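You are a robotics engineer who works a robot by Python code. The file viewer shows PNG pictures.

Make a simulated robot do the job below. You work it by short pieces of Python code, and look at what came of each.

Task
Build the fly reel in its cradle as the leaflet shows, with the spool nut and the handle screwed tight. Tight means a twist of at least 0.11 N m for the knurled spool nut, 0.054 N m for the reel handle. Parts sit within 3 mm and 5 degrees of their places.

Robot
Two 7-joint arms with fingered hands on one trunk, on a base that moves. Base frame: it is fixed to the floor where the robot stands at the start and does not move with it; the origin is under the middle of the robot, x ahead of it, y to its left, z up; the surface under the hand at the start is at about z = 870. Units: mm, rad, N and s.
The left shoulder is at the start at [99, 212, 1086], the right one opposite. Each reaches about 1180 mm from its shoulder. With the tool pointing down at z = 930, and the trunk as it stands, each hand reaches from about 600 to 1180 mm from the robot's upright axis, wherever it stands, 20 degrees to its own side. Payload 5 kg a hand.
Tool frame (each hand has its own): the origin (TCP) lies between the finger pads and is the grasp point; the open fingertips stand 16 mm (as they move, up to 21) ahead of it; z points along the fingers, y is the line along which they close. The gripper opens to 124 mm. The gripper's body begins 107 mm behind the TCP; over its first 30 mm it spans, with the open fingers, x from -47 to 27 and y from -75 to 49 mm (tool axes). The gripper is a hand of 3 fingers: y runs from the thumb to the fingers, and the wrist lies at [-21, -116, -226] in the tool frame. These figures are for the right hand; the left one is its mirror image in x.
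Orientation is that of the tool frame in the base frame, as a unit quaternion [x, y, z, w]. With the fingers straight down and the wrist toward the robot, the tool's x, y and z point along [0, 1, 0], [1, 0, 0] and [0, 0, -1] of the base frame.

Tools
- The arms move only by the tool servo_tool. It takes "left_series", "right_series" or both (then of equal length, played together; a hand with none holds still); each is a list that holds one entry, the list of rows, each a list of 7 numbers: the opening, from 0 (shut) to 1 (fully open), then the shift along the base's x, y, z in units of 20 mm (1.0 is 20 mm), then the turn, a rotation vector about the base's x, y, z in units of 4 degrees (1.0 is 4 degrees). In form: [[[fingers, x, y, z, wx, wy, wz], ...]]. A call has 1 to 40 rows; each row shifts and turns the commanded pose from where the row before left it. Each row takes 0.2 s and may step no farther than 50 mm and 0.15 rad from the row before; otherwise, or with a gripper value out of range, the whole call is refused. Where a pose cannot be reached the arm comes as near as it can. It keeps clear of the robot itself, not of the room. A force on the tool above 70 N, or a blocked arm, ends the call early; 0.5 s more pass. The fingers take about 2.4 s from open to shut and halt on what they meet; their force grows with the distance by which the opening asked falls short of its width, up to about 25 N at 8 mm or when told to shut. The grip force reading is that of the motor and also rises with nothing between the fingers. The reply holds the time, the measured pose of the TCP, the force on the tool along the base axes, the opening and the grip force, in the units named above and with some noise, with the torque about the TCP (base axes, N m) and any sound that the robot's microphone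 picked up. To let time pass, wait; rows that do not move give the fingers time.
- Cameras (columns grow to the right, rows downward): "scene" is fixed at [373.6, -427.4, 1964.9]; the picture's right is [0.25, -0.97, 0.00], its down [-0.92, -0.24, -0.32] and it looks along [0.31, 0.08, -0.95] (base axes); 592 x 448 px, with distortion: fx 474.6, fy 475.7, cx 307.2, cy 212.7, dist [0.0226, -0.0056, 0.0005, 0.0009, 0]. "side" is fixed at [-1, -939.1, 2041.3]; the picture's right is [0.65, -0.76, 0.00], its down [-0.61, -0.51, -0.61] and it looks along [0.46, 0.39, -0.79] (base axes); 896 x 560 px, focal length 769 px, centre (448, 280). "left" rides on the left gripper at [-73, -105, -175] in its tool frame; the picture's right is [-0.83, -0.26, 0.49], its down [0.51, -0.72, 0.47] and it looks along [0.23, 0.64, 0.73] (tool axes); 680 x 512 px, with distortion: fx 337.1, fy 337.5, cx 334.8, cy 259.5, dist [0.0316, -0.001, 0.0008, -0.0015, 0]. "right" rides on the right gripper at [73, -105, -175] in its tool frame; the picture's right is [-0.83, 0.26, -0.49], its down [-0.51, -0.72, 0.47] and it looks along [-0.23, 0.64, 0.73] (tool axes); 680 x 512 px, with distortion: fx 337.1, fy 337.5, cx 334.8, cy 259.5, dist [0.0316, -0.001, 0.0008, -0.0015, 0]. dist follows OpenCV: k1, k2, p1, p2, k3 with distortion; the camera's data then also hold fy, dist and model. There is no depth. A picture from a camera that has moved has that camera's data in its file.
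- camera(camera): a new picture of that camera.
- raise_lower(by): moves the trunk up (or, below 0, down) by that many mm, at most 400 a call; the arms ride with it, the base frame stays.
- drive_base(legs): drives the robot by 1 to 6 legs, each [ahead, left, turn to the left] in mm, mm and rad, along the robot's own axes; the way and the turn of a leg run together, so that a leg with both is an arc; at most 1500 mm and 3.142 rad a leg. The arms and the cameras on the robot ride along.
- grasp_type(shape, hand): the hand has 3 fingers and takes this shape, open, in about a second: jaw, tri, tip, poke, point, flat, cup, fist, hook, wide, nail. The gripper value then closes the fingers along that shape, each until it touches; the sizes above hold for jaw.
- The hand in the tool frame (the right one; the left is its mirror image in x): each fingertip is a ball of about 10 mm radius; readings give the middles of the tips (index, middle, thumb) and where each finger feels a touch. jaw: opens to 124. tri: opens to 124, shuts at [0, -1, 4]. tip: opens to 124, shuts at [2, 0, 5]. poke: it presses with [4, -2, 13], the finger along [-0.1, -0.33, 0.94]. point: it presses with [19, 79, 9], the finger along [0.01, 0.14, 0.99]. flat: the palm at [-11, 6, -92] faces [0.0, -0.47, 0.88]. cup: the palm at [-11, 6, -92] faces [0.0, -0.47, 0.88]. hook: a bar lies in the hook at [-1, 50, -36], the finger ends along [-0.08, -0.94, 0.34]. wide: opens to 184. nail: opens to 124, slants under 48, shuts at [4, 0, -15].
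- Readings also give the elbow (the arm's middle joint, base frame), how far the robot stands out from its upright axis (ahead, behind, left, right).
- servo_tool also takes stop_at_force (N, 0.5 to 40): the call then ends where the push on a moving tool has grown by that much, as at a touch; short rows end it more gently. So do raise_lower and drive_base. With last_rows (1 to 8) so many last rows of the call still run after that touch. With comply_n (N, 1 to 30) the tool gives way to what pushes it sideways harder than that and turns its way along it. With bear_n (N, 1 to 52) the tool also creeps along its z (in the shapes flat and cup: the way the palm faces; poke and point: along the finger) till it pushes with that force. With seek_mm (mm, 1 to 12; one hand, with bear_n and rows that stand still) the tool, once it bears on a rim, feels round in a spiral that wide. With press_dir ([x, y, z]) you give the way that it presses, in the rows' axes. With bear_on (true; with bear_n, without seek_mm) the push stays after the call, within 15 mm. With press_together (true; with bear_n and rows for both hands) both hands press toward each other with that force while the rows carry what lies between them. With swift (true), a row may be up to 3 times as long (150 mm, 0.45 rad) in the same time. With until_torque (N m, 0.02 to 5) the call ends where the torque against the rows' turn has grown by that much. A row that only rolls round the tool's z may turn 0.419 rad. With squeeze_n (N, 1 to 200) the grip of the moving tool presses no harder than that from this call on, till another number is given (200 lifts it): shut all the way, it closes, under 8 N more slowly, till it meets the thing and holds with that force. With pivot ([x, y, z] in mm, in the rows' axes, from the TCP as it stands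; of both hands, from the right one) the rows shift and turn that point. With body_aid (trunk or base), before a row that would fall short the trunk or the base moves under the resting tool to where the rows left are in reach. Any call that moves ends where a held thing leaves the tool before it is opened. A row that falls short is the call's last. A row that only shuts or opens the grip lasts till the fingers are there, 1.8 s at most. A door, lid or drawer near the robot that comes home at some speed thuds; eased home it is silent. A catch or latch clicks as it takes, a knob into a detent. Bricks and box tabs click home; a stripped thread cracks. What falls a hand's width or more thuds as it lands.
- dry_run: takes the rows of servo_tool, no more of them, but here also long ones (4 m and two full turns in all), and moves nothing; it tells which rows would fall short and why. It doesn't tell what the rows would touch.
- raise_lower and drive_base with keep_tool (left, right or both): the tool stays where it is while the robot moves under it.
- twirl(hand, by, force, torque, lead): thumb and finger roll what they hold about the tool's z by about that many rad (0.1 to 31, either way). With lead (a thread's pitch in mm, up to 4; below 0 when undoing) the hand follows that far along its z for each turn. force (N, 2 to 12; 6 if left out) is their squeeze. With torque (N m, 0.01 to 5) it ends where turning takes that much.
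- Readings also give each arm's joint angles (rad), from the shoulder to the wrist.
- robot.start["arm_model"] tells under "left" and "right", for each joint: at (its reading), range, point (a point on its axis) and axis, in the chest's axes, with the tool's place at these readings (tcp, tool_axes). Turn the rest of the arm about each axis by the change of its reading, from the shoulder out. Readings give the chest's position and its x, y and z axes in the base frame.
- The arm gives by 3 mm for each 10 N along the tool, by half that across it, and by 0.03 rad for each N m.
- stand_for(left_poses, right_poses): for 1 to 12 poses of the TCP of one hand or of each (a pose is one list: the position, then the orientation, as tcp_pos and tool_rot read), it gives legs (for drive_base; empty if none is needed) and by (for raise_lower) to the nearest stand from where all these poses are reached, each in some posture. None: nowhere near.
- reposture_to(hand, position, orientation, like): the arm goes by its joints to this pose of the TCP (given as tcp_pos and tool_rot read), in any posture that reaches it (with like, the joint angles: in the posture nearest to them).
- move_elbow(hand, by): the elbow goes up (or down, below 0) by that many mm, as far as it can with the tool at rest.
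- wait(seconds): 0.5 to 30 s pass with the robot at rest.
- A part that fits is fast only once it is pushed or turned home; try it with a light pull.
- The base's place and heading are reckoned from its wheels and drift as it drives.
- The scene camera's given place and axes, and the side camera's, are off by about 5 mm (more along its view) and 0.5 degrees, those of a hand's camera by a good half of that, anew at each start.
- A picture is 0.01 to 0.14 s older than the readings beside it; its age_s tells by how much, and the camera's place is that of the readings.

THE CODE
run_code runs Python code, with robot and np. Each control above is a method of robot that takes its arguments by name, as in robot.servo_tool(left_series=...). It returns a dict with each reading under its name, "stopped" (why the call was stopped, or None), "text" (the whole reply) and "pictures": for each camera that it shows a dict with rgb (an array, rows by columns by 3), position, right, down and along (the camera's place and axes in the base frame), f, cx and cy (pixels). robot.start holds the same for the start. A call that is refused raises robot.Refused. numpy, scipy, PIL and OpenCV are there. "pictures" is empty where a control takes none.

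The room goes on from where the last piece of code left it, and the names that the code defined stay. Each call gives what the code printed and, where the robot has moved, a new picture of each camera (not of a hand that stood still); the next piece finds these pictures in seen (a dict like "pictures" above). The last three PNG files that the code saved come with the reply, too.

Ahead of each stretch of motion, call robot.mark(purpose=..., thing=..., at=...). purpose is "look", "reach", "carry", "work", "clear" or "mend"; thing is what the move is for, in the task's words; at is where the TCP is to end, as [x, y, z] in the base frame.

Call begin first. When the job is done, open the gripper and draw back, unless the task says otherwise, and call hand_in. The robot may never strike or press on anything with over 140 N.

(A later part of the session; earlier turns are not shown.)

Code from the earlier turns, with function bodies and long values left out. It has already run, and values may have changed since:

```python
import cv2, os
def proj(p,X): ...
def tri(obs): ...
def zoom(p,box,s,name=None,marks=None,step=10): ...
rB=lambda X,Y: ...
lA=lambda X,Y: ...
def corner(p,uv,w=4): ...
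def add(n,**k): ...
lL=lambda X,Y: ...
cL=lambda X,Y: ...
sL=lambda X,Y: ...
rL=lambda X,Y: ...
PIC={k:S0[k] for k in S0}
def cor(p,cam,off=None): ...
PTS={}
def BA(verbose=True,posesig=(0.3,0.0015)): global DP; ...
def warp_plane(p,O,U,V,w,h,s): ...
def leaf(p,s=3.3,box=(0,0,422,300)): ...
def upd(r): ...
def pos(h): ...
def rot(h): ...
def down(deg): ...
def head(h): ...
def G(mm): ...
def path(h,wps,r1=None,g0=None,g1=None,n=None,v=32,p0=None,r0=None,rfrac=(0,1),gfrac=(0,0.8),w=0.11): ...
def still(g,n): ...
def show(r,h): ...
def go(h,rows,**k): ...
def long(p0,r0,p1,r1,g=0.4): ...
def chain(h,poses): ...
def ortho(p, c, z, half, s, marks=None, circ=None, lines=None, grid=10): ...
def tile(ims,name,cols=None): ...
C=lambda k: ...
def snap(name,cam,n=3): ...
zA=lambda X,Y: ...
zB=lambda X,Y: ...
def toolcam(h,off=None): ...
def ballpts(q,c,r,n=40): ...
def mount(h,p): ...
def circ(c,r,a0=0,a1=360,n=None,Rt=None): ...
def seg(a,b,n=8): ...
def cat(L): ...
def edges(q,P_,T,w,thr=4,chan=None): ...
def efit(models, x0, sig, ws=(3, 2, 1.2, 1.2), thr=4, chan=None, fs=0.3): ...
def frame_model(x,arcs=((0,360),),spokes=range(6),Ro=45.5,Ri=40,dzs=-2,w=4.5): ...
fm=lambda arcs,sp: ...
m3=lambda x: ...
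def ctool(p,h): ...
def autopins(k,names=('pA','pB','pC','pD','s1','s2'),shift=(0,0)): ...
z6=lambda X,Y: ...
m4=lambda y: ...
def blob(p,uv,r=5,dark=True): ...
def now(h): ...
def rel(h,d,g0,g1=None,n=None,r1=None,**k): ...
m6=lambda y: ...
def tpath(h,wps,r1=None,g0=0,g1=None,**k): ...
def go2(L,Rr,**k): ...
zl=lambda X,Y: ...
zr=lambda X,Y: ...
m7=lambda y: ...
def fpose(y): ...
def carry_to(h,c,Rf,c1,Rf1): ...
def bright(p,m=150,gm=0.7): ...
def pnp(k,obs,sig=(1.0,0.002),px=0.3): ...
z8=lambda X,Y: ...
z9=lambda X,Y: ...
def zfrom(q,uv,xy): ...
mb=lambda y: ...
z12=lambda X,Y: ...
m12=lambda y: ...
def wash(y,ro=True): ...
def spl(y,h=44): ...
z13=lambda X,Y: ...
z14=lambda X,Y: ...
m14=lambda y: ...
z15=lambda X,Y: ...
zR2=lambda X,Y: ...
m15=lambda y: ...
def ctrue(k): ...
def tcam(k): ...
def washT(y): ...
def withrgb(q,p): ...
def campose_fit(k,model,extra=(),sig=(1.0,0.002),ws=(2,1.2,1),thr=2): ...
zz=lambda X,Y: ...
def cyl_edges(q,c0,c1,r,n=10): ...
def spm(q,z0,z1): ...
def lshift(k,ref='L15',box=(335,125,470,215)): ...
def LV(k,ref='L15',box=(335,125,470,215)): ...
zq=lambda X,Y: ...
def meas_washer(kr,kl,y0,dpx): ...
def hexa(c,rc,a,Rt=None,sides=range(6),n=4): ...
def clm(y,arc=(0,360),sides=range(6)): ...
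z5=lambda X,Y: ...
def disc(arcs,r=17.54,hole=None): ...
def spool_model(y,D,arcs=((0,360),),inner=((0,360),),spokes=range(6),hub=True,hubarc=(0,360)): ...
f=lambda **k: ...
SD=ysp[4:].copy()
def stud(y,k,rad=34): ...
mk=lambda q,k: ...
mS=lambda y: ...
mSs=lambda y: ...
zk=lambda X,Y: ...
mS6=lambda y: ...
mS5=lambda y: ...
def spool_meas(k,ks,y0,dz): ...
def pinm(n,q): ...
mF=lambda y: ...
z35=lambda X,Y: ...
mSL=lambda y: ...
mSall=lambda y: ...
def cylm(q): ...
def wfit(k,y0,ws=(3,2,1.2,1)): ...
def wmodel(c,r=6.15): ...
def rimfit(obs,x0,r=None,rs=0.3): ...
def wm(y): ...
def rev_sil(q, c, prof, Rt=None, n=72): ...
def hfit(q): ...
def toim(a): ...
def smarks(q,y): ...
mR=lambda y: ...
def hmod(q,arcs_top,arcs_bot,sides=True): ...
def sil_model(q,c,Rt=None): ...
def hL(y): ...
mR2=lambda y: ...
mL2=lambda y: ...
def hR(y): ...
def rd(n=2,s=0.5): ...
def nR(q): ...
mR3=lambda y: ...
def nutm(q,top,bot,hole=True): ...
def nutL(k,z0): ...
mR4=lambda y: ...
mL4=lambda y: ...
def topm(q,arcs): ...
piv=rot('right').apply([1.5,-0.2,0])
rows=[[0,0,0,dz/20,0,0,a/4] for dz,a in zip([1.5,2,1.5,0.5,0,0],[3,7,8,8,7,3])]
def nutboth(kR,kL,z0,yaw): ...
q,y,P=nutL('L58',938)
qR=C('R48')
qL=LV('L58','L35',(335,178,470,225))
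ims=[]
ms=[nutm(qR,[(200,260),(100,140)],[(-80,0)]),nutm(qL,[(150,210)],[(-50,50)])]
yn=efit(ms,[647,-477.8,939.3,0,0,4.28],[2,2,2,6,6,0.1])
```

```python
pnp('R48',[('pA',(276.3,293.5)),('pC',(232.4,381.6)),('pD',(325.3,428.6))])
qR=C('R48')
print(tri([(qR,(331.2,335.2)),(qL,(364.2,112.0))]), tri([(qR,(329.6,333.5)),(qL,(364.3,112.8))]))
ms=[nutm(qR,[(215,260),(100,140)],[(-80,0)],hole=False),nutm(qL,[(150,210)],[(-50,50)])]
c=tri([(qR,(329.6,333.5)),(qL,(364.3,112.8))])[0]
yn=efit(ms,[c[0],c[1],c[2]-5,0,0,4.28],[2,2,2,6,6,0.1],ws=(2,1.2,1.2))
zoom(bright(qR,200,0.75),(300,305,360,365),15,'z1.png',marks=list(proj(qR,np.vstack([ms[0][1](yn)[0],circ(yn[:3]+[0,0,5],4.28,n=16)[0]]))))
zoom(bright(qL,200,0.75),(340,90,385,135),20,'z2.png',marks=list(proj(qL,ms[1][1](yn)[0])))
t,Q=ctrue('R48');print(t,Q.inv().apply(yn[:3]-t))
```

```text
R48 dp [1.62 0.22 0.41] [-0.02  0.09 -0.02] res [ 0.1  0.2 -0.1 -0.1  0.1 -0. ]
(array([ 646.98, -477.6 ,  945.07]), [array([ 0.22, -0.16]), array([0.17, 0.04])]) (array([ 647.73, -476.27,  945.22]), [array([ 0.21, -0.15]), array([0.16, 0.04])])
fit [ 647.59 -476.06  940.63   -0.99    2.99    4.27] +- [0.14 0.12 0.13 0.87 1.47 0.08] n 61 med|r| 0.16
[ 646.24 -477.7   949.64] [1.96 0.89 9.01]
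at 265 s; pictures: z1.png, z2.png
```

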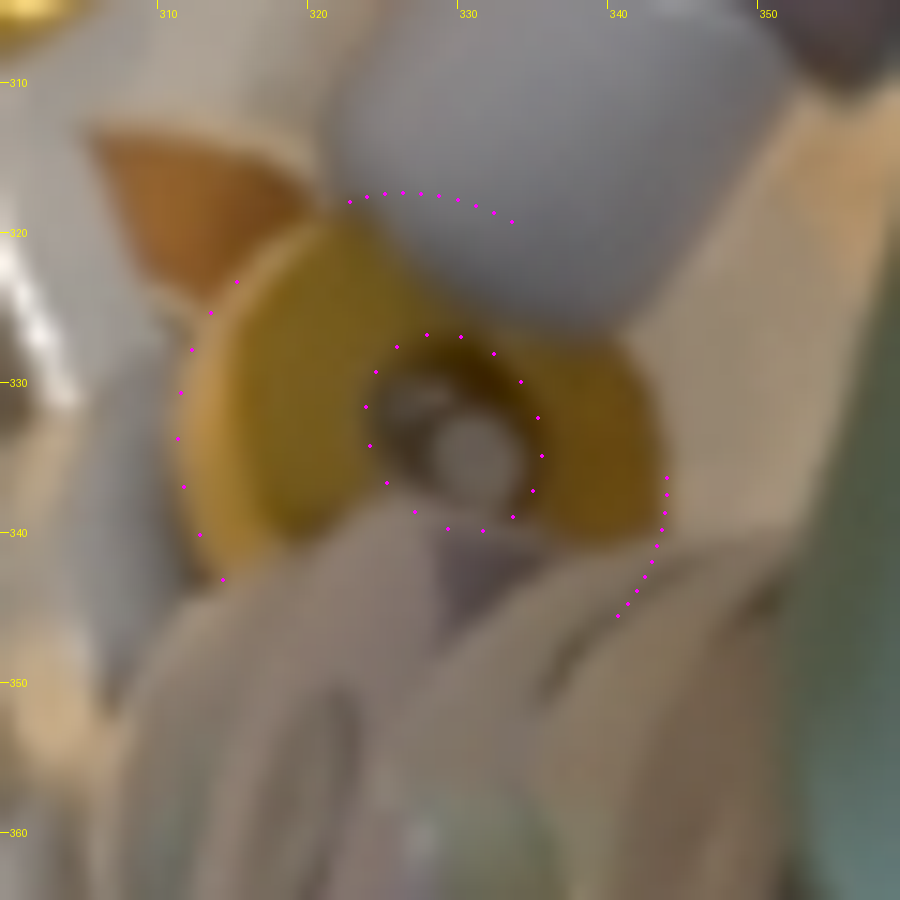

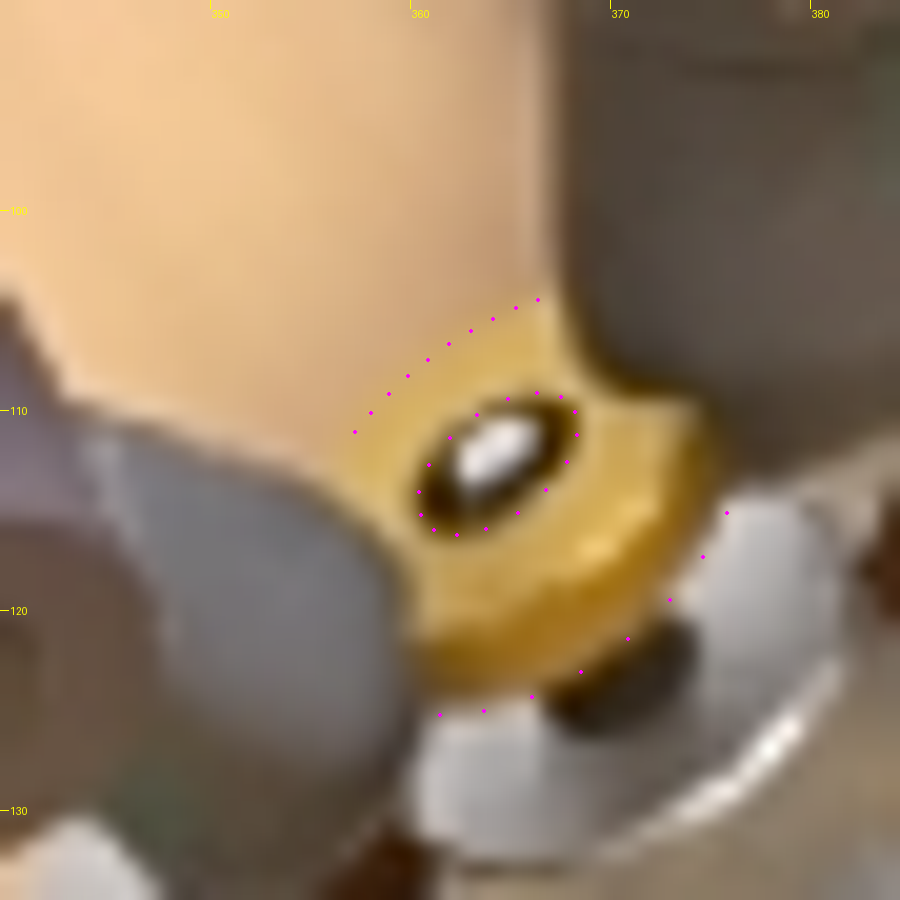

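```python
robot.mark(purpose="mend",thing="spool nut: set it on the start of its thread again",at=[645.6,-479,943])
rows=[[0,-0.6/20,-1.4/20,-0.5/20,0,0,0]]+[[0,0,0,-0.8/20,0,0,0]]*14
r=go('right',rows,stop_at_force=2.0)
F,M,x=rd(1); print(F,M)
snap('R49','right',3);snap('L59','left',3)
def nutL2(k,z0,y0=-477.6):
    q=LV(k,'L35',(335,178,470,225))
    def fn(y):
        c=np.array(y[:3]);a=sil_model(q,c)
        return cat([circ(c+[0,0,5],4.28,a-100,a+100,n=12),circ(c+[0,0,5],10.5,a+215,a+235,n=3),circ(c+[0,0,5],10.5,a+125,a+145,n=3)])
    y=efit([(q,fn)],[647,y0,z0],[0.8,0.05,3],ws=(2,1.2,1.2))
    return q,y,proj(q,np.vstack([fn(y)[0],circ(y[:3],10.5,0,140,n=12)[0]]))
q,y,P=nutL2('L59',934.5)
zoom(bright(q,200,0.75),(340,95,395,150),17,'z2.png',marks=list(P))
zoom(bright(PIC['R49'],200,0.75),(280,290,380,390),9,'z1.png')
```

```text
stopped: stopped in row 14 (right hand): the force on the tool changed by as much as was asked; the commanded pose now lies on the row's line, as far along as the tool got | t 268.4
right [ 645.7 -479.8  940. ] head -14.06 tilt [ 0.07 -0.09] F [-0.7, 0.1, 1.6] M [-0.01, 0.01, -0.01] gap 14.5 gf 11.9 tips [[2.4, 14.8, 4.6], [-11.6, -2.3, -70.3], [1.0, -16.2, 4.0]]
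  > right_touch: [[3.0, 11.2, 5.0], -, [2.2, -9.9, 4.3]]
  > right joints allow a turn about the tool's z of: [2.443, -3.665]
  > stopped in row 14 (right hand): the force on the tool changed by as much as was asked; the commanded pose now lies on the row's line, as far along as the tool got
[-0.01 -0.2   1.29] [ 0.01 -0.01  0.02]
fit [ 647.19 -477.6   932.06] +- [0.15 0.05 0.16] n 18 med|r| 0.14
at 269 s; pictures: scene, right, side, z2.png, z1.png
```

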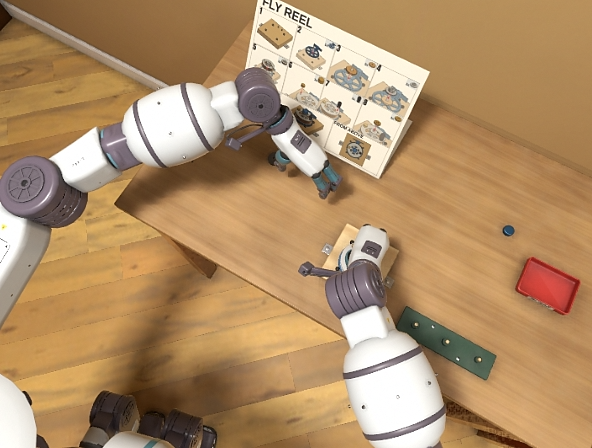

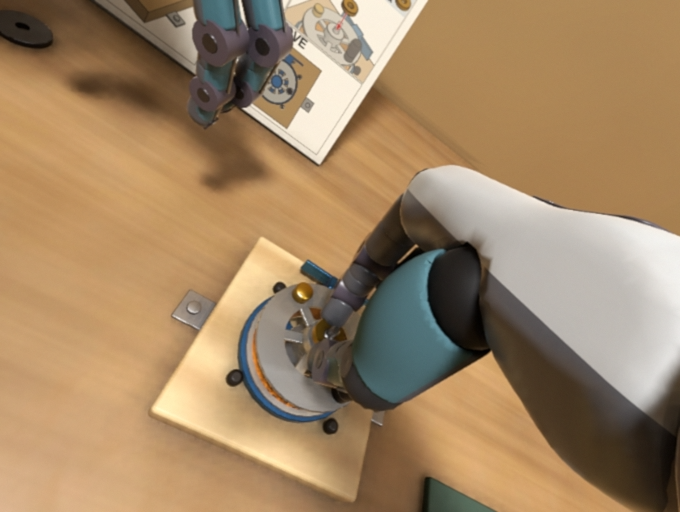

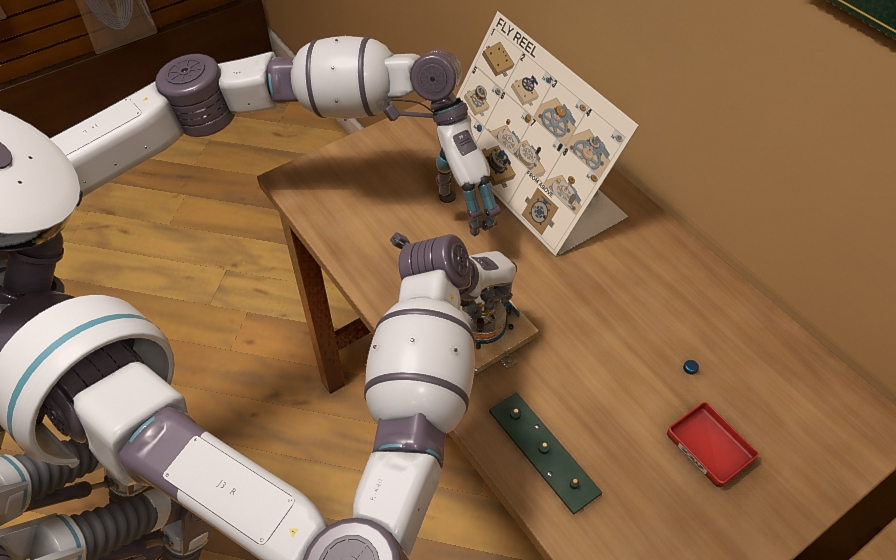

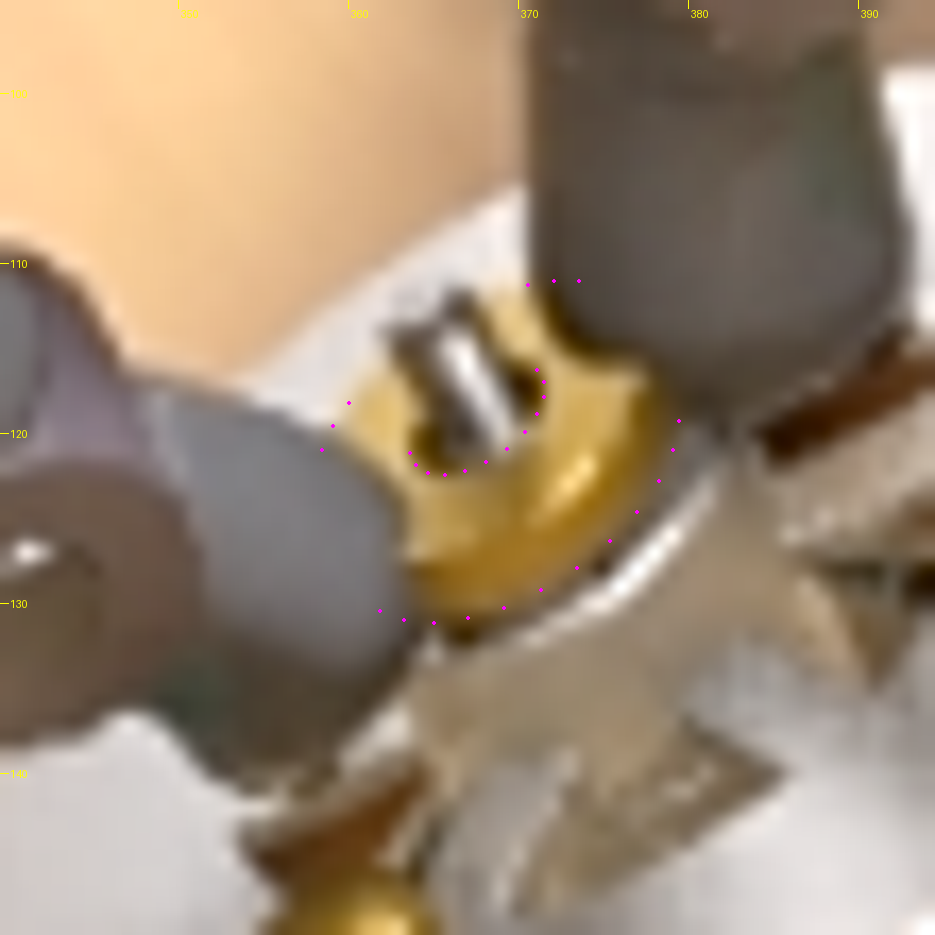

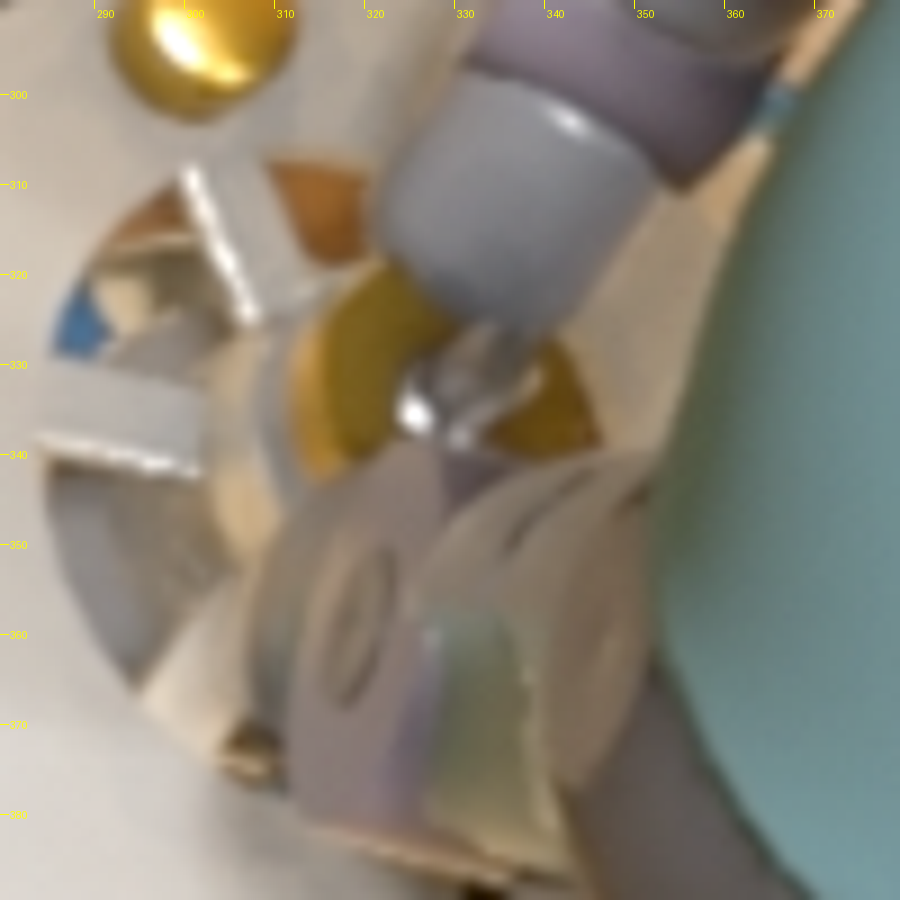

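```python
def pinfit(k,names=('pA','pC','pD'),ref='R48'):
    # track pins by template from ref (same heading) and tie
    g0=cv2.cvtColor(PIC[ref]['rgb'],cv2.COLOR_RGB2GRAY).astype(np.float32); g1=cv2.cvtColor(PIC[k]['rgb'],cv2.COLOR_RGB2GRAY).astype(np.float32)
    obs=[]
    for n in names:
        u0=proj(C(ref),PTS[n])[0]; u1=proj(C(k),PTS[n])[0]
        T=cv2.getRectSubPix(g0,(17,17),tuple(map(float,u0))); best=(-2,None)
        for step,rad in ((1,5),(0.2,1)):
            c=u1 if best[1] is None else best[1]
            for dx in np.arange(-rad,rad+1e-6,step):
                for dy in np.arange(-rad,rad+1e-6,step):
                    p=c+[dx,dy]; W=cv2.getRectSubPix(g1,(17,17),tuple(map(float,p)))
                    s=np.corrcoef(T.ravel(),W.ravel())[0,1]
                    if s>best[0]: best=(s,p)
        obs.append((n,best[1]))
    pnp(k,obs); return ctrue(k)[0]
for k in ('R40','R41','R42','R44','R49'):
    print(k,pinfit(k,('pA','pC','pD','cFL','cBL','cFR') if False else ('pA','pC','pD')),ctool(PIC[k],'right')[0])
qR=C('R49'); 
mR5=lambda y:spool_model(list(y[:6]),SD,arcs=[(30,190)],spokes=[0,1,2],hub=False)
yR=efit([(qR,mR5)],[647,-477.6,921.7,29,0,0],[2,2,0.2,4,0.2,0.2],ws=(4,3,2,1.2))
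zoom(qR,(230,260,380,430),6,'z1.png',marks=list(proj(qR,mR5(yR)[0])))
```

```text
R40 dp [0.33 0.64 0.17] [-0.02 -0.01 -0.05] res [-0.2  0.   0.2  0.   0.   0. ]
R40 [ 646.83 -479.76  941.42] [ 647.32 -479.2   941.71]
R41 dp [ 0.06 -0.52 -0.4 ] [ 0.03 -0.01  0.  ] res [-0.1 -0.2  0.1  0.  -0.   0.1]
R41 [ 646.8  -479.82  940.92] [ 646.49 -480.13  940.33]
R42 dp [ 0.84 -0.82 -0.55] [ 0.07  0.02 -0.06] res [-0.1 -0.2  0.   0.2  0.1 -0. ]
R42 [ 647.08 -479.79  946.27] [ 646.43 -479.49  944.92]
R44 dp [-0.18  0.06  0.61] [ 0.04 -0.04 -0.05] res [-0.1 -0.   0.1  0.2 -0.1 -0.2]
R44 [ 645.49 -478.2   939.79] [ 645.08 -478.21  940.36]
R49 dp [0.53 0.27 0.26] [-0.    0.02 -0.03] res [-0.1  0.   0.1  0.   0.  -0. ]
R49 [ 645.62 -479.35  940.5 ] [ 645.68 -478.63  940.51]
fit [ 646.63 -477.63  920.61   32.13   -0.04    0.03] +- [0.15 0.18 0.46 0.26 0.21 0.2 ] n 63 med|r| 0.22
at 269 s; pictures: z1.png
```

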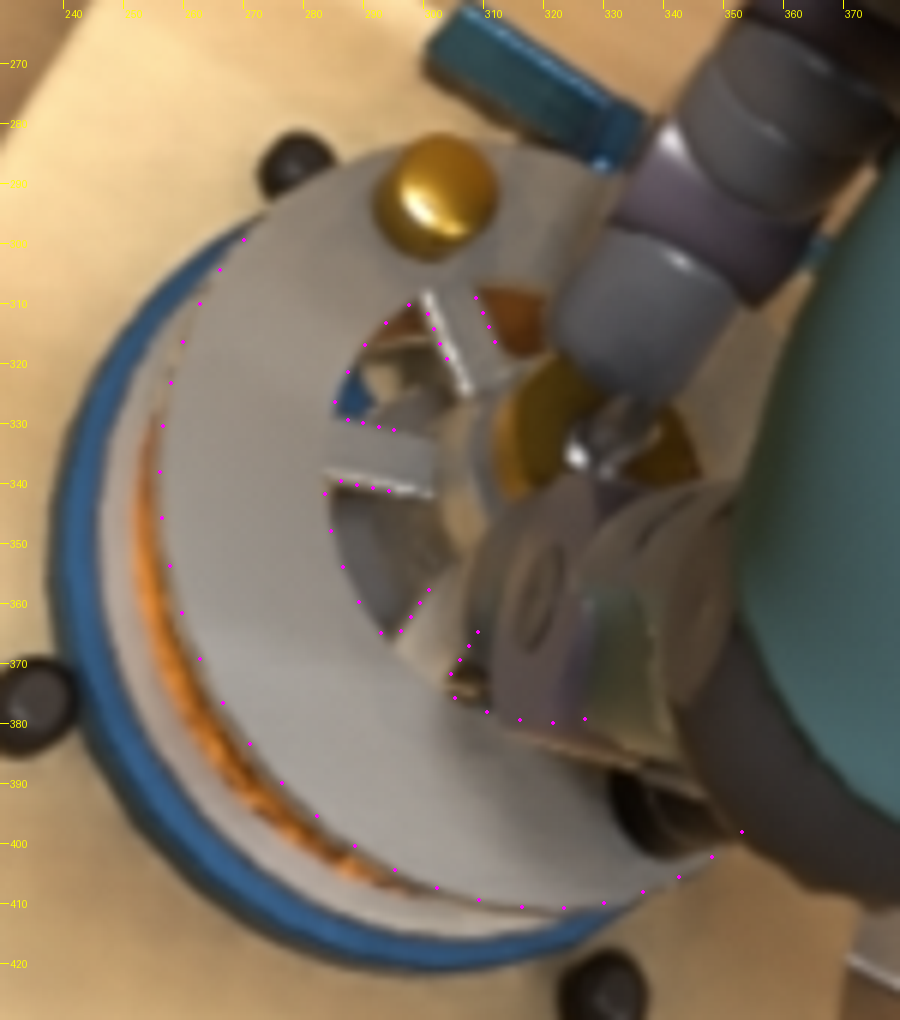

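```python
robot.mark(purpose="mend",thing="turn the spool back to its place",at=[646,-479,940])
piv=rot('right').apply([1.8,0.3,0])
rows=[[0,0,0,-0.6/20,0,0,1/4]]+[[0,0,0,0,0,0,a/4] for a in (4,7,8,8,8,7,4,2)]
r=go('right',rows,pivot=list(piv))
snap('R50','right',3);snap('L60','left',3)
qR=C('R50')
mR6=lambda y:spool_model(list(y[:6]),SD,arcs=[(80,235)],spokes=[0,1,2],hub=False)
yR=efit([(qR,mR6)],[647,-477.6,921.7,79,0,0],[2,2,0.2,4,0.2,0.2],ws=(5,4,3,2,1.2))
zoom(qR,(230,260,380,430),6,'z1.png',marks=list(proj(qR,mR6(yR)[0])))
zoom(bright(PIC['L60'],200,0.75),(320,80,430,180),9,'z2.png')
```

```text
stopped: None | t 271.0
right [ 647.6 -478.6  938.5] head 35.23 tilt [ 0.2  -0.11] F [0.1, 0.8, 0.4] M [-0.04, 0.02, 0.01] gap 14.4 gf 11.9 tips [[2.4, 14.8, 4.6], [-11.6, -2.3, -70.3], [1.0, -16.2, 4.0]]
  > right_touch: [[3.4, 10.6, 4.5], -, [1.8, -10.0, 3.3]]
  > right joints allow a turn about the tool's z of: [3.316, -2.793]
fit [ 646.57 -478.87  921.67   83.75   -0.03    0.01] +- [0.12 0.09 0.2  0.42 0.2  0.2 ] n 53 med|r| 0.49
at 271 s; pictures: scene, right, side, z1.png, z2.png
```

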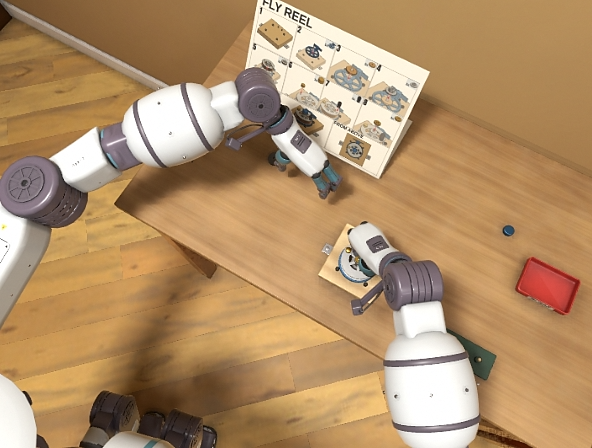

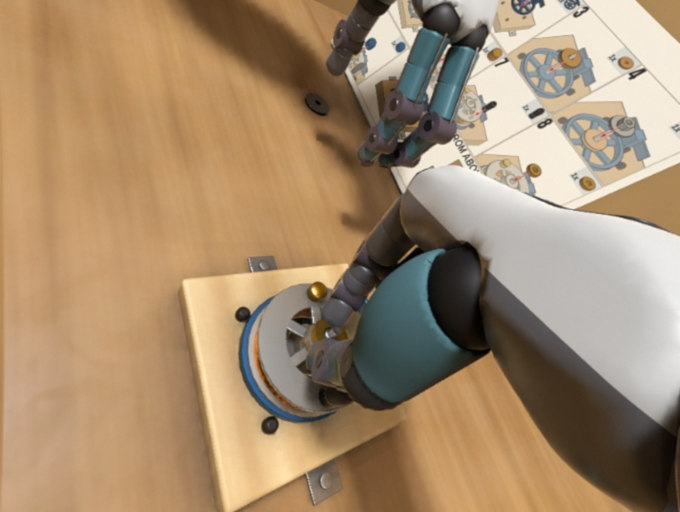

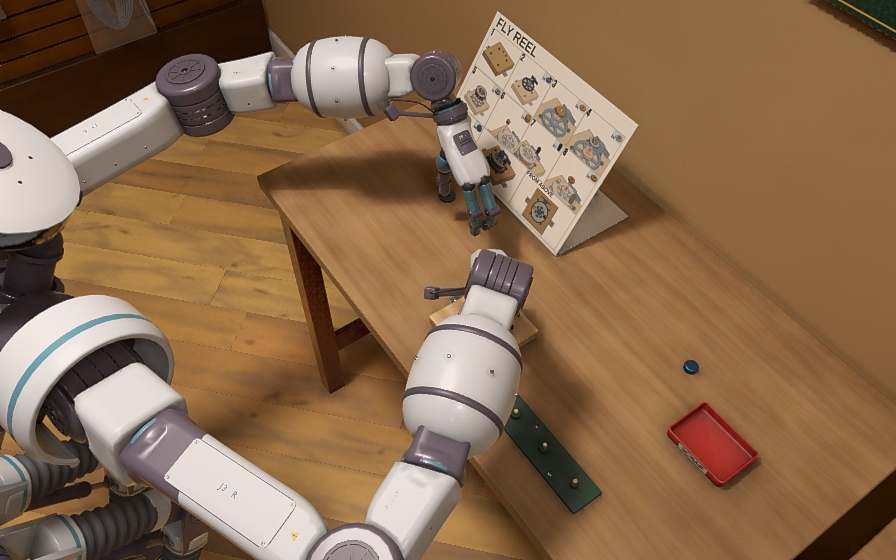

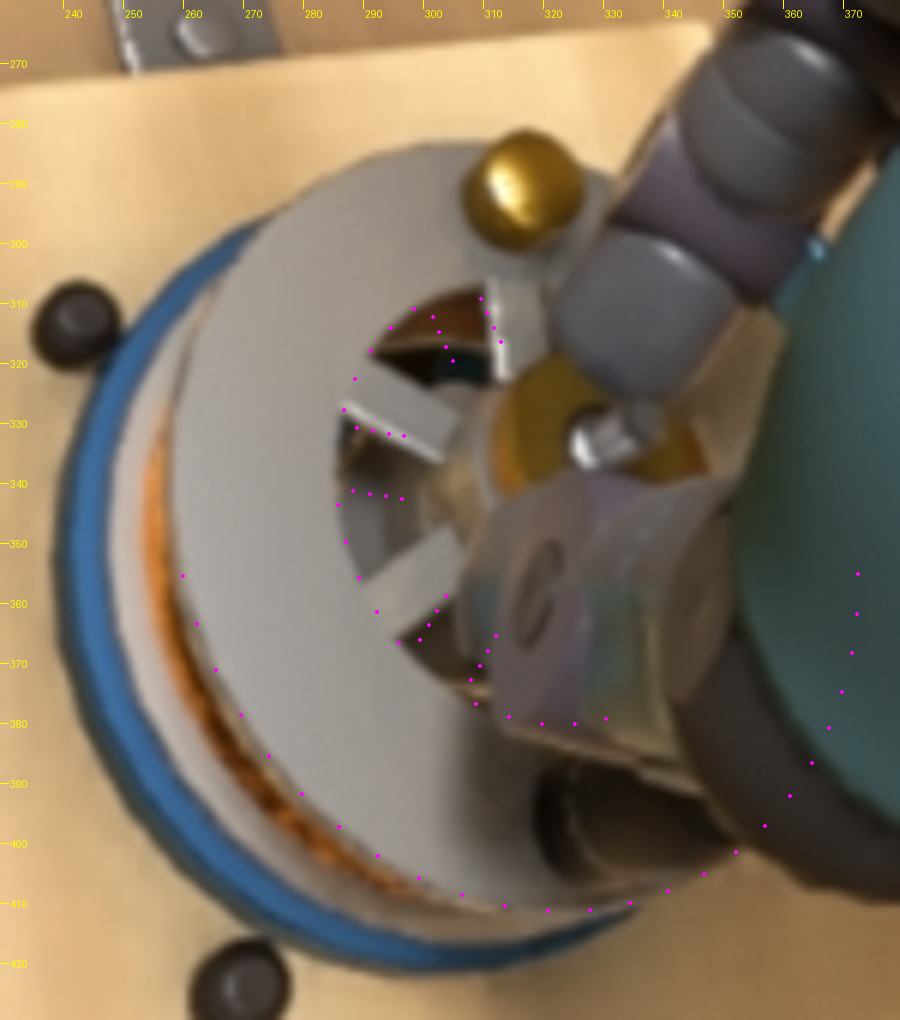

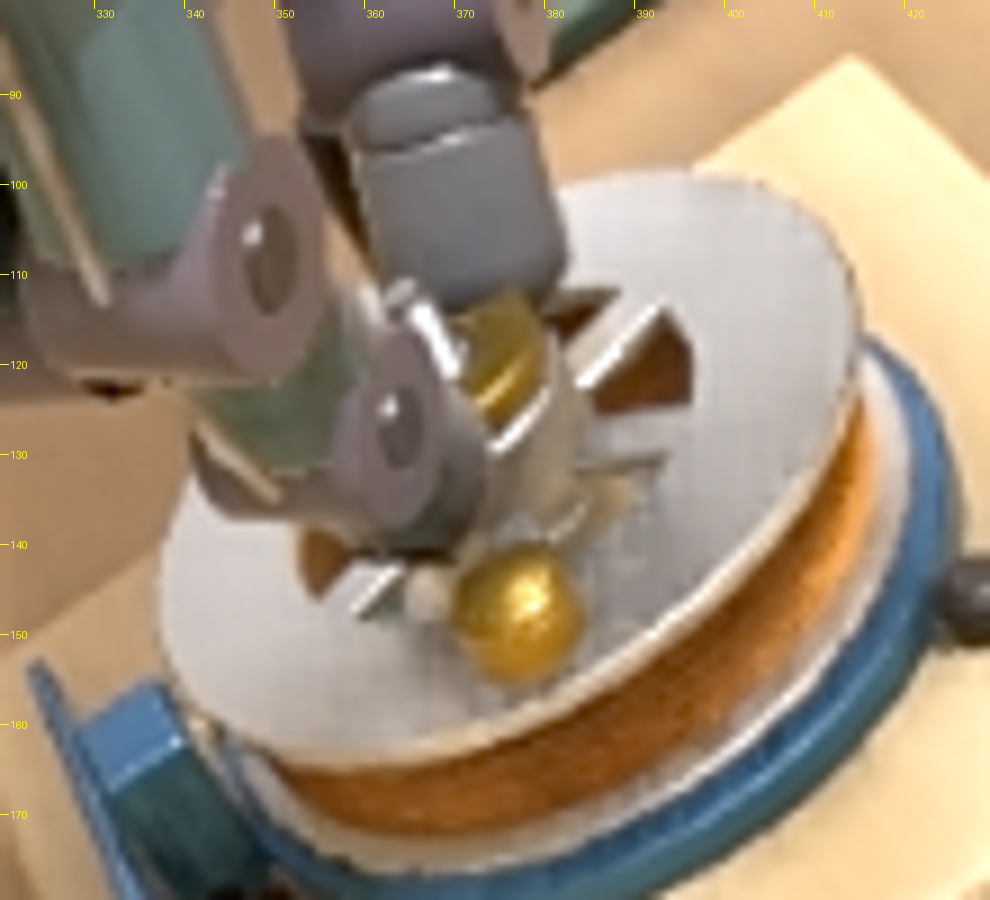

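```python
x0=[647,-478,921.7,61,0,0]
mR6=lambda y:spool_model(list(y[:6]),SD,arcs=[(60,215)],spokes=[0,1,2],hub=False)
yR=efit([(qR,mR6)],x0,[2,2,0.2,4,0.2,0.2],ws=(3,2,1.2))
need=77.5-yR[3]; print(need)
piv=rot('right').apply([1.8,0.3,0])
rows=[[0,0,0,0,0,0,need*f/4] for f in (0.15,0.25,0.25,0.2,0.1,0.05)]
r=go('right',rows,pivot=list(piv))
snap('R51','right',3);snap('L61','left',3)
qR=C('R51')
yR=efit([(qR,mR6)],[647,-478,921.7,77.5,0,0],[2,2,0.2,4,0.2,0.2],ws=(3,2,1.2))
zoom(qR,(230,260,380,430),6,'z1.png',marks=list(proj(qR,mR6(yR)[0])))
zoom(bright(PIC['L61'],200,0.75),(320,80,430,180),9,'z2.png')
```

```text
fit [ 647.22 -478.89  920.22   63.41   -0.02    0.06] +- [0.24 0.07 0.49 0.32 0.19 0.21] n 62 med|r| 0.25
14.089172817427503
stopped: None | t 272.6
right [ 647.9 -478.9  938.3] head 48.78 tilt [0.15 0.07] F [0.4, 0.6, 0.2] M [0.0, -0.04, 0.03] gap 14.2 gf 12.0 tips [[2.4, 14.8, 4.6], [-11.6, -2.3, -70.3], [1.0, -16.2, 4.0]]
  > right_touch: [[3.6, 9.6, 3.9], -, [0.8, -10.0, 3.5]]
  > right joints allow a turn about the tool's z of: [3.665, -2.618]
fit [ 647.54 -478.05  919.77   77.5     0.67    0.06] +- [0.21 0.08 0.47 0.34 0.51 0.21] n 62 med|r| 0.21
at 273 s; pictures: scene, right, side, z1.png, z2.png
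```

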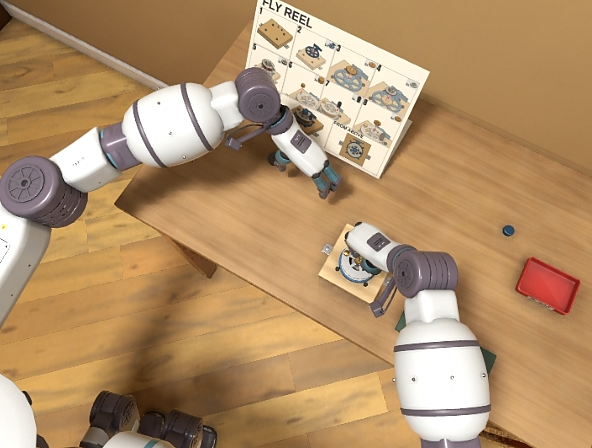

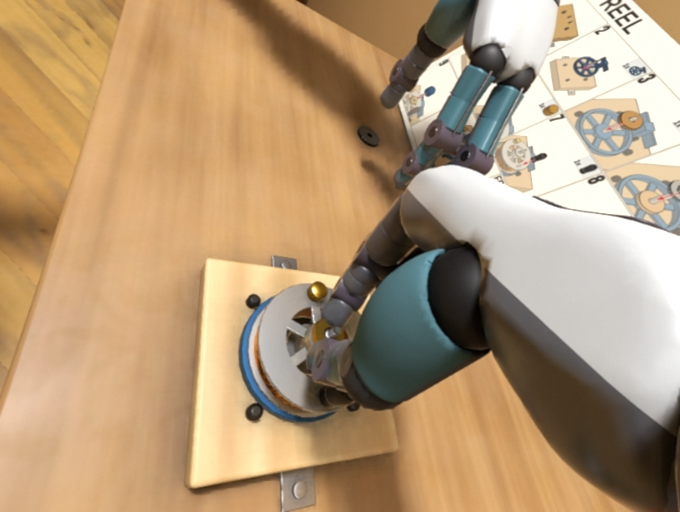

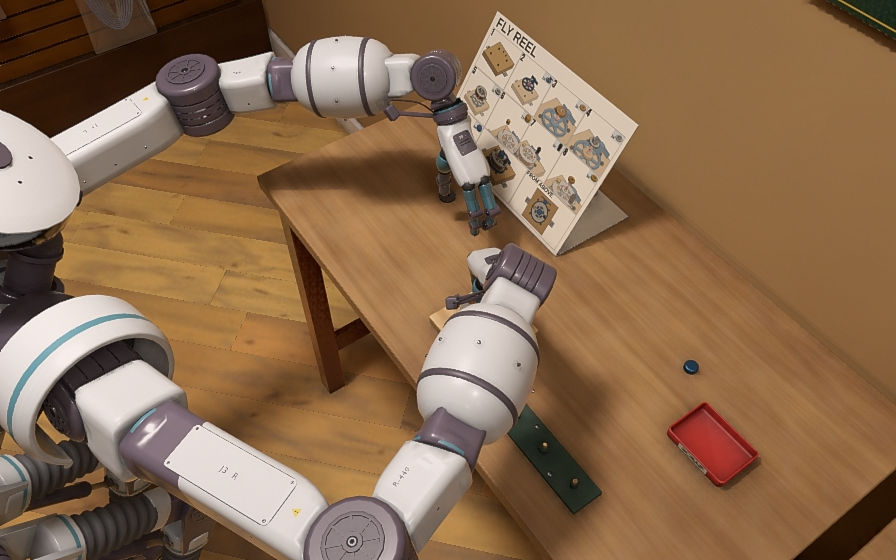

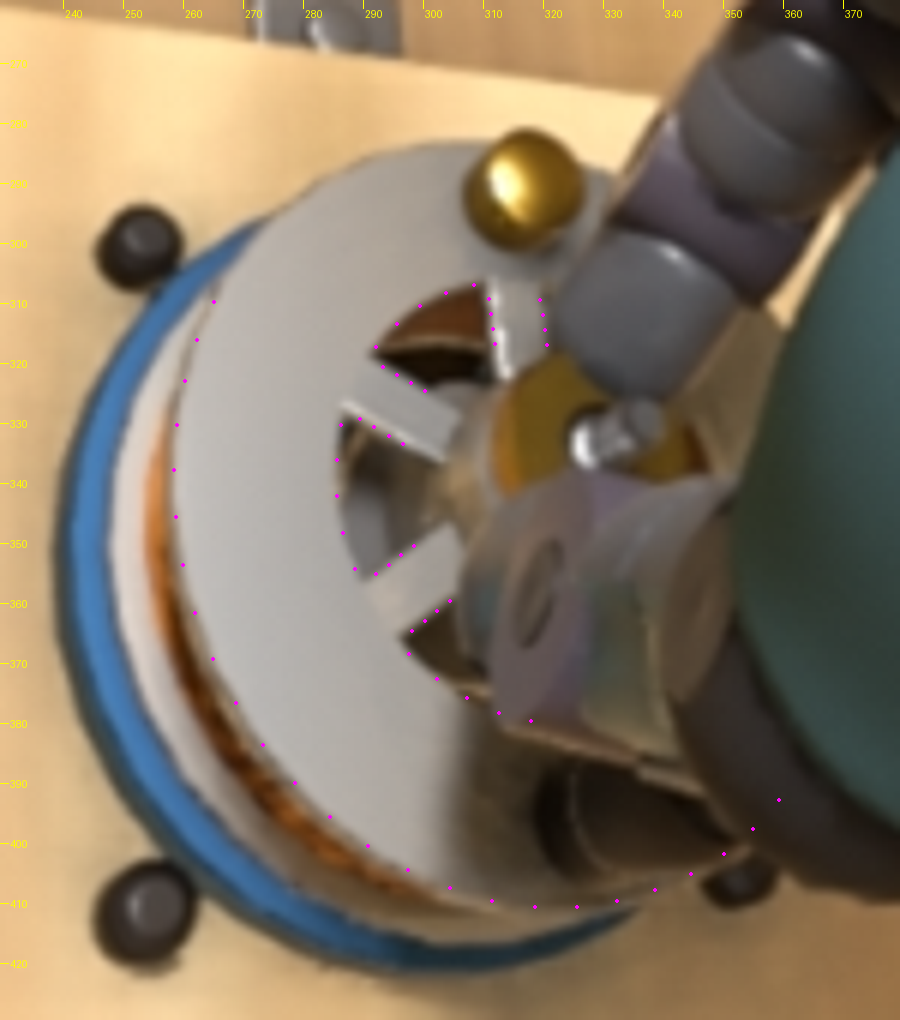

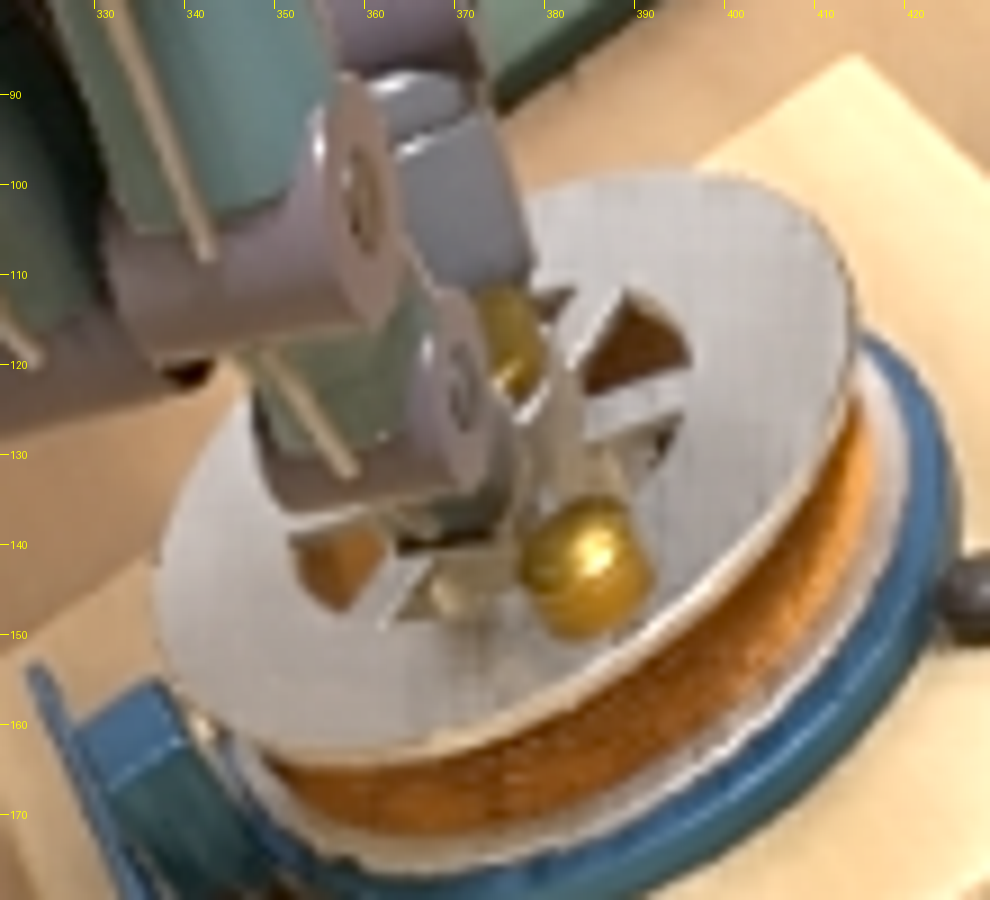

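```python
robot.mark(purpose="work",thing="screw the spool nut tight",at=[646,-479.3,941])
piv=rot('right').apply([1.8,0.3,0])
rows=[[0,0,0,1.3/20,0,0,0]]+[[0,0,0,0,0,0,-a/4] for a in (3,6,8,8,8,8,8,7,5,3)]
r=go('right',rows,pivot=list(piv))
snap('R52','right',3);snap('L62','left',3)
print(pinfit('R52'))
qR=C('R52')
yR=efit([(qR,mR3)],[647,-478,921.7,77.5,0,0],[2,2,0.2,4,0.2,0.2],ws=(3,2,1.2))
q,y,P=nutL2('L62',933)
zoom(bright(q,200,0.75),(330,90,410,165),12,'z2.png',marks=list(P))
zoom(qR,(240,260,400,400),6,'z1.png',marks=list(proj(qR,mR3(yR)[0])))
```

```text
stopped: None | t 275.3
right [ 646.1 -478.8  939.8] head -15.11 tilt [0.34 0.12] F [0.1, -0.6, 0.5] M [0.01, 0.05, 0.02] gap 14.1 gf 12.2 tips [[2.4, 14.8, 4.6], [-11.6, -2.3, -70.3], [1.0, -16.2, 4.0]]
  > right_touch: [[3.3, 10.3, 5.4], -, [1.9, -10.0, 3.0]]
  > right joints allow a turn about the tool's z of: [2.443, -3.665]
R52 dp [-0.43  0.18 -0.27] [ 0.   -0.05 -0.03] res [-0.1 -0.1  0.1  0.1  0.  -0. ]
[ 645.67 -479.49  941.43]
fit [ 646.66 -478.48  921.67   76.44   -0.07    0.02] +- [0.08 0.1  0.19 0.25 0.23 0.18] n 63 med|r| 0.22
fit [ 647.28 -477.6   932.09] +- [0.15 0.05 0.2 ] n 18 med|r| 0.22
at 275 s; pictures: scene, right, side, z2.png, z1.png
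```

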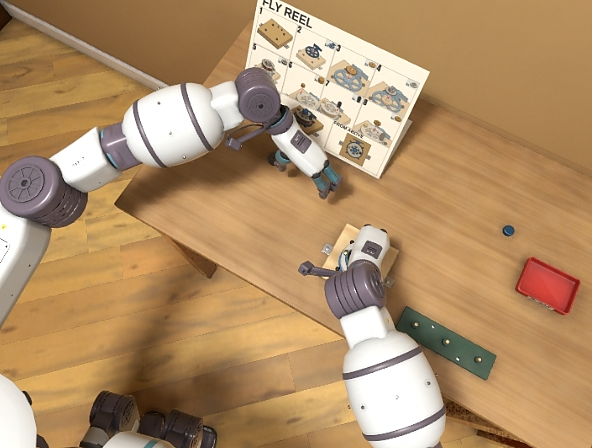

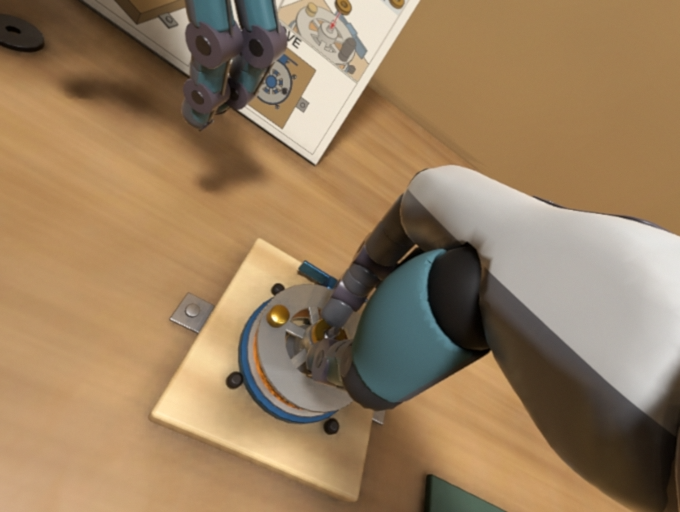

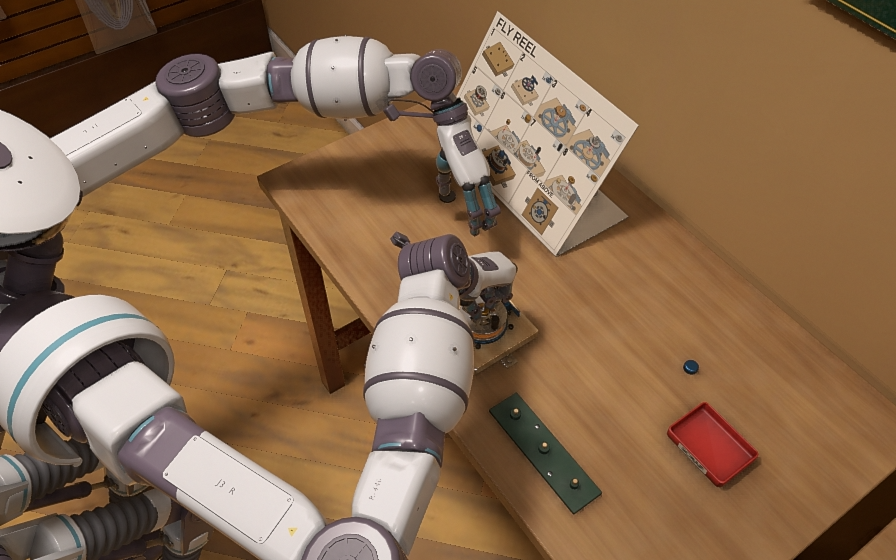

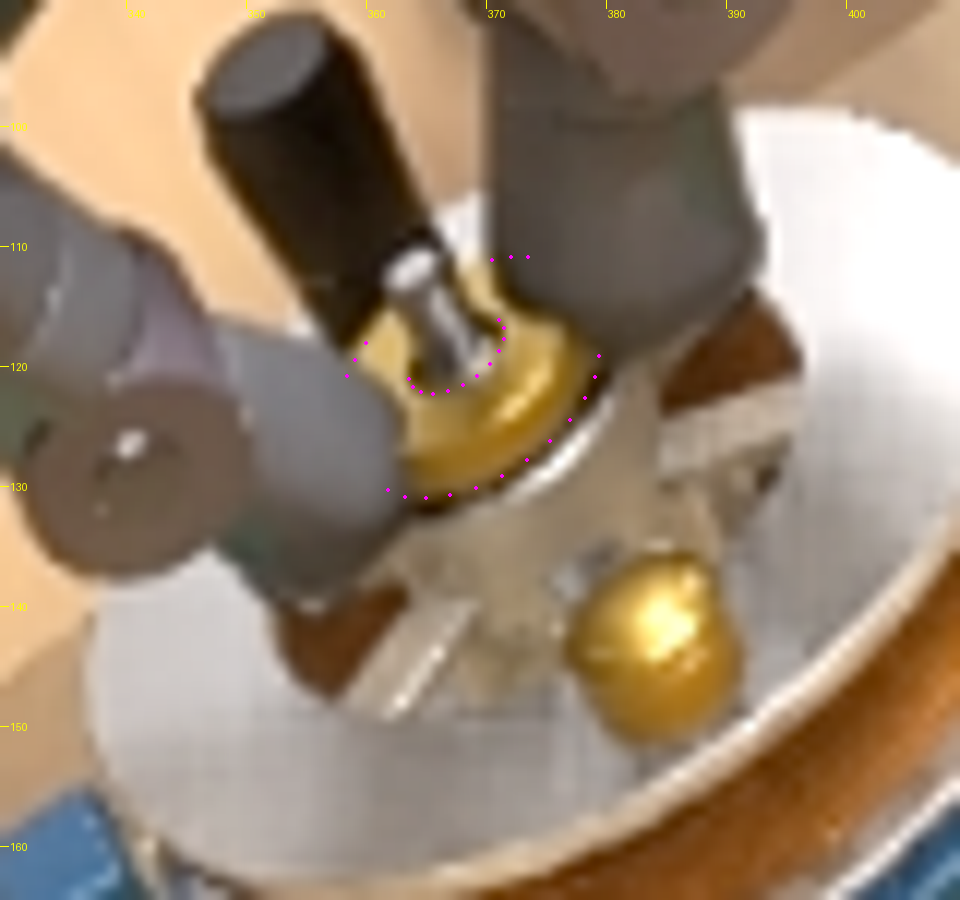

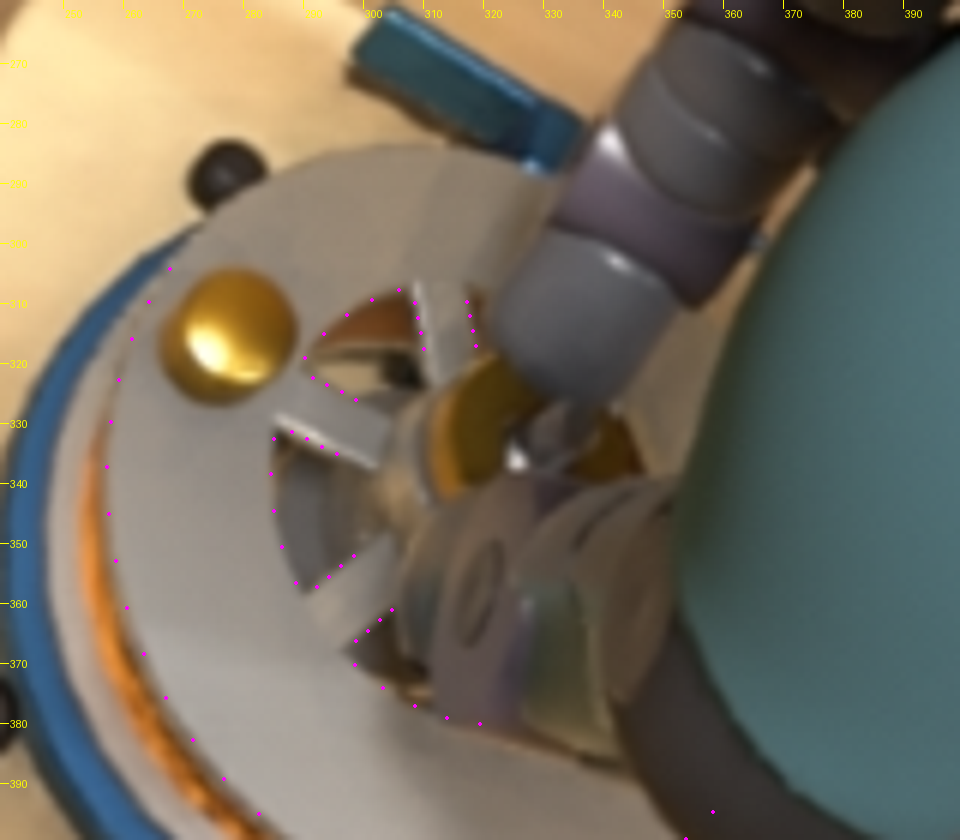

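```python
def chk(i,yaw=76,z0=931.5):
    kR,kL='R%d'%i,'L%d'%(i+10)
    snap(kR,'right',3);snap(kL,'left',3)
    qR=C(kR)
    y1=efit([(qR,mR3)],[647,-478,921.7,yaw,0,0],[2,2,0.2,6,0.2,0.2],ws=(4,3,2,1.2))
    q,y,P=nutL2(kL,z0)
    zoom(bright(q,200,0.75),(330,90,410,165),12,'z2.png',marks=list(P))
    zoom(bright(qR,220,0.85),(240,260,400,400),6,'z1.png',marks=list(proj(qR,mR3(y1)[0])))
    return y1,y
r=upd(robot.twirl(hand='right',by=3.0,force=7,torque=0.15,lead=0.1)); show(r,'right')
chk(53)
```

```text
stopped: None | t 284.2
right [ 646.1 -478.6  939.9] head -14.95 tilt [0.34 0.12] F [-0.6, 0.0, 0.5] M [0.0, -0.01, 0.04] gap 20.8 gf 0.0 tips [[6.7, 18.7, 4.9], [-11.7, -3.2, -60.6], [-2.7, -20.5, 2.7]]
  > right_touch: [-, -, [-2.8, -11.3, 9.0]]
  > fingers rolled: 2.967
  > strokes: 4
fit [ 646.73 -478.7   921.7    73.94   -0.      0.07] +- [0.09 0.11 0.19 0.44 0.19 0.22] n 54 med|r| 0.28
fit [ 647.28 -477.6   931.03] +- [0.18 0.05 0.17] n 18 med|r| 0.20
at 284 s; pictures: scene, right, side, z2.png, z1.png
```

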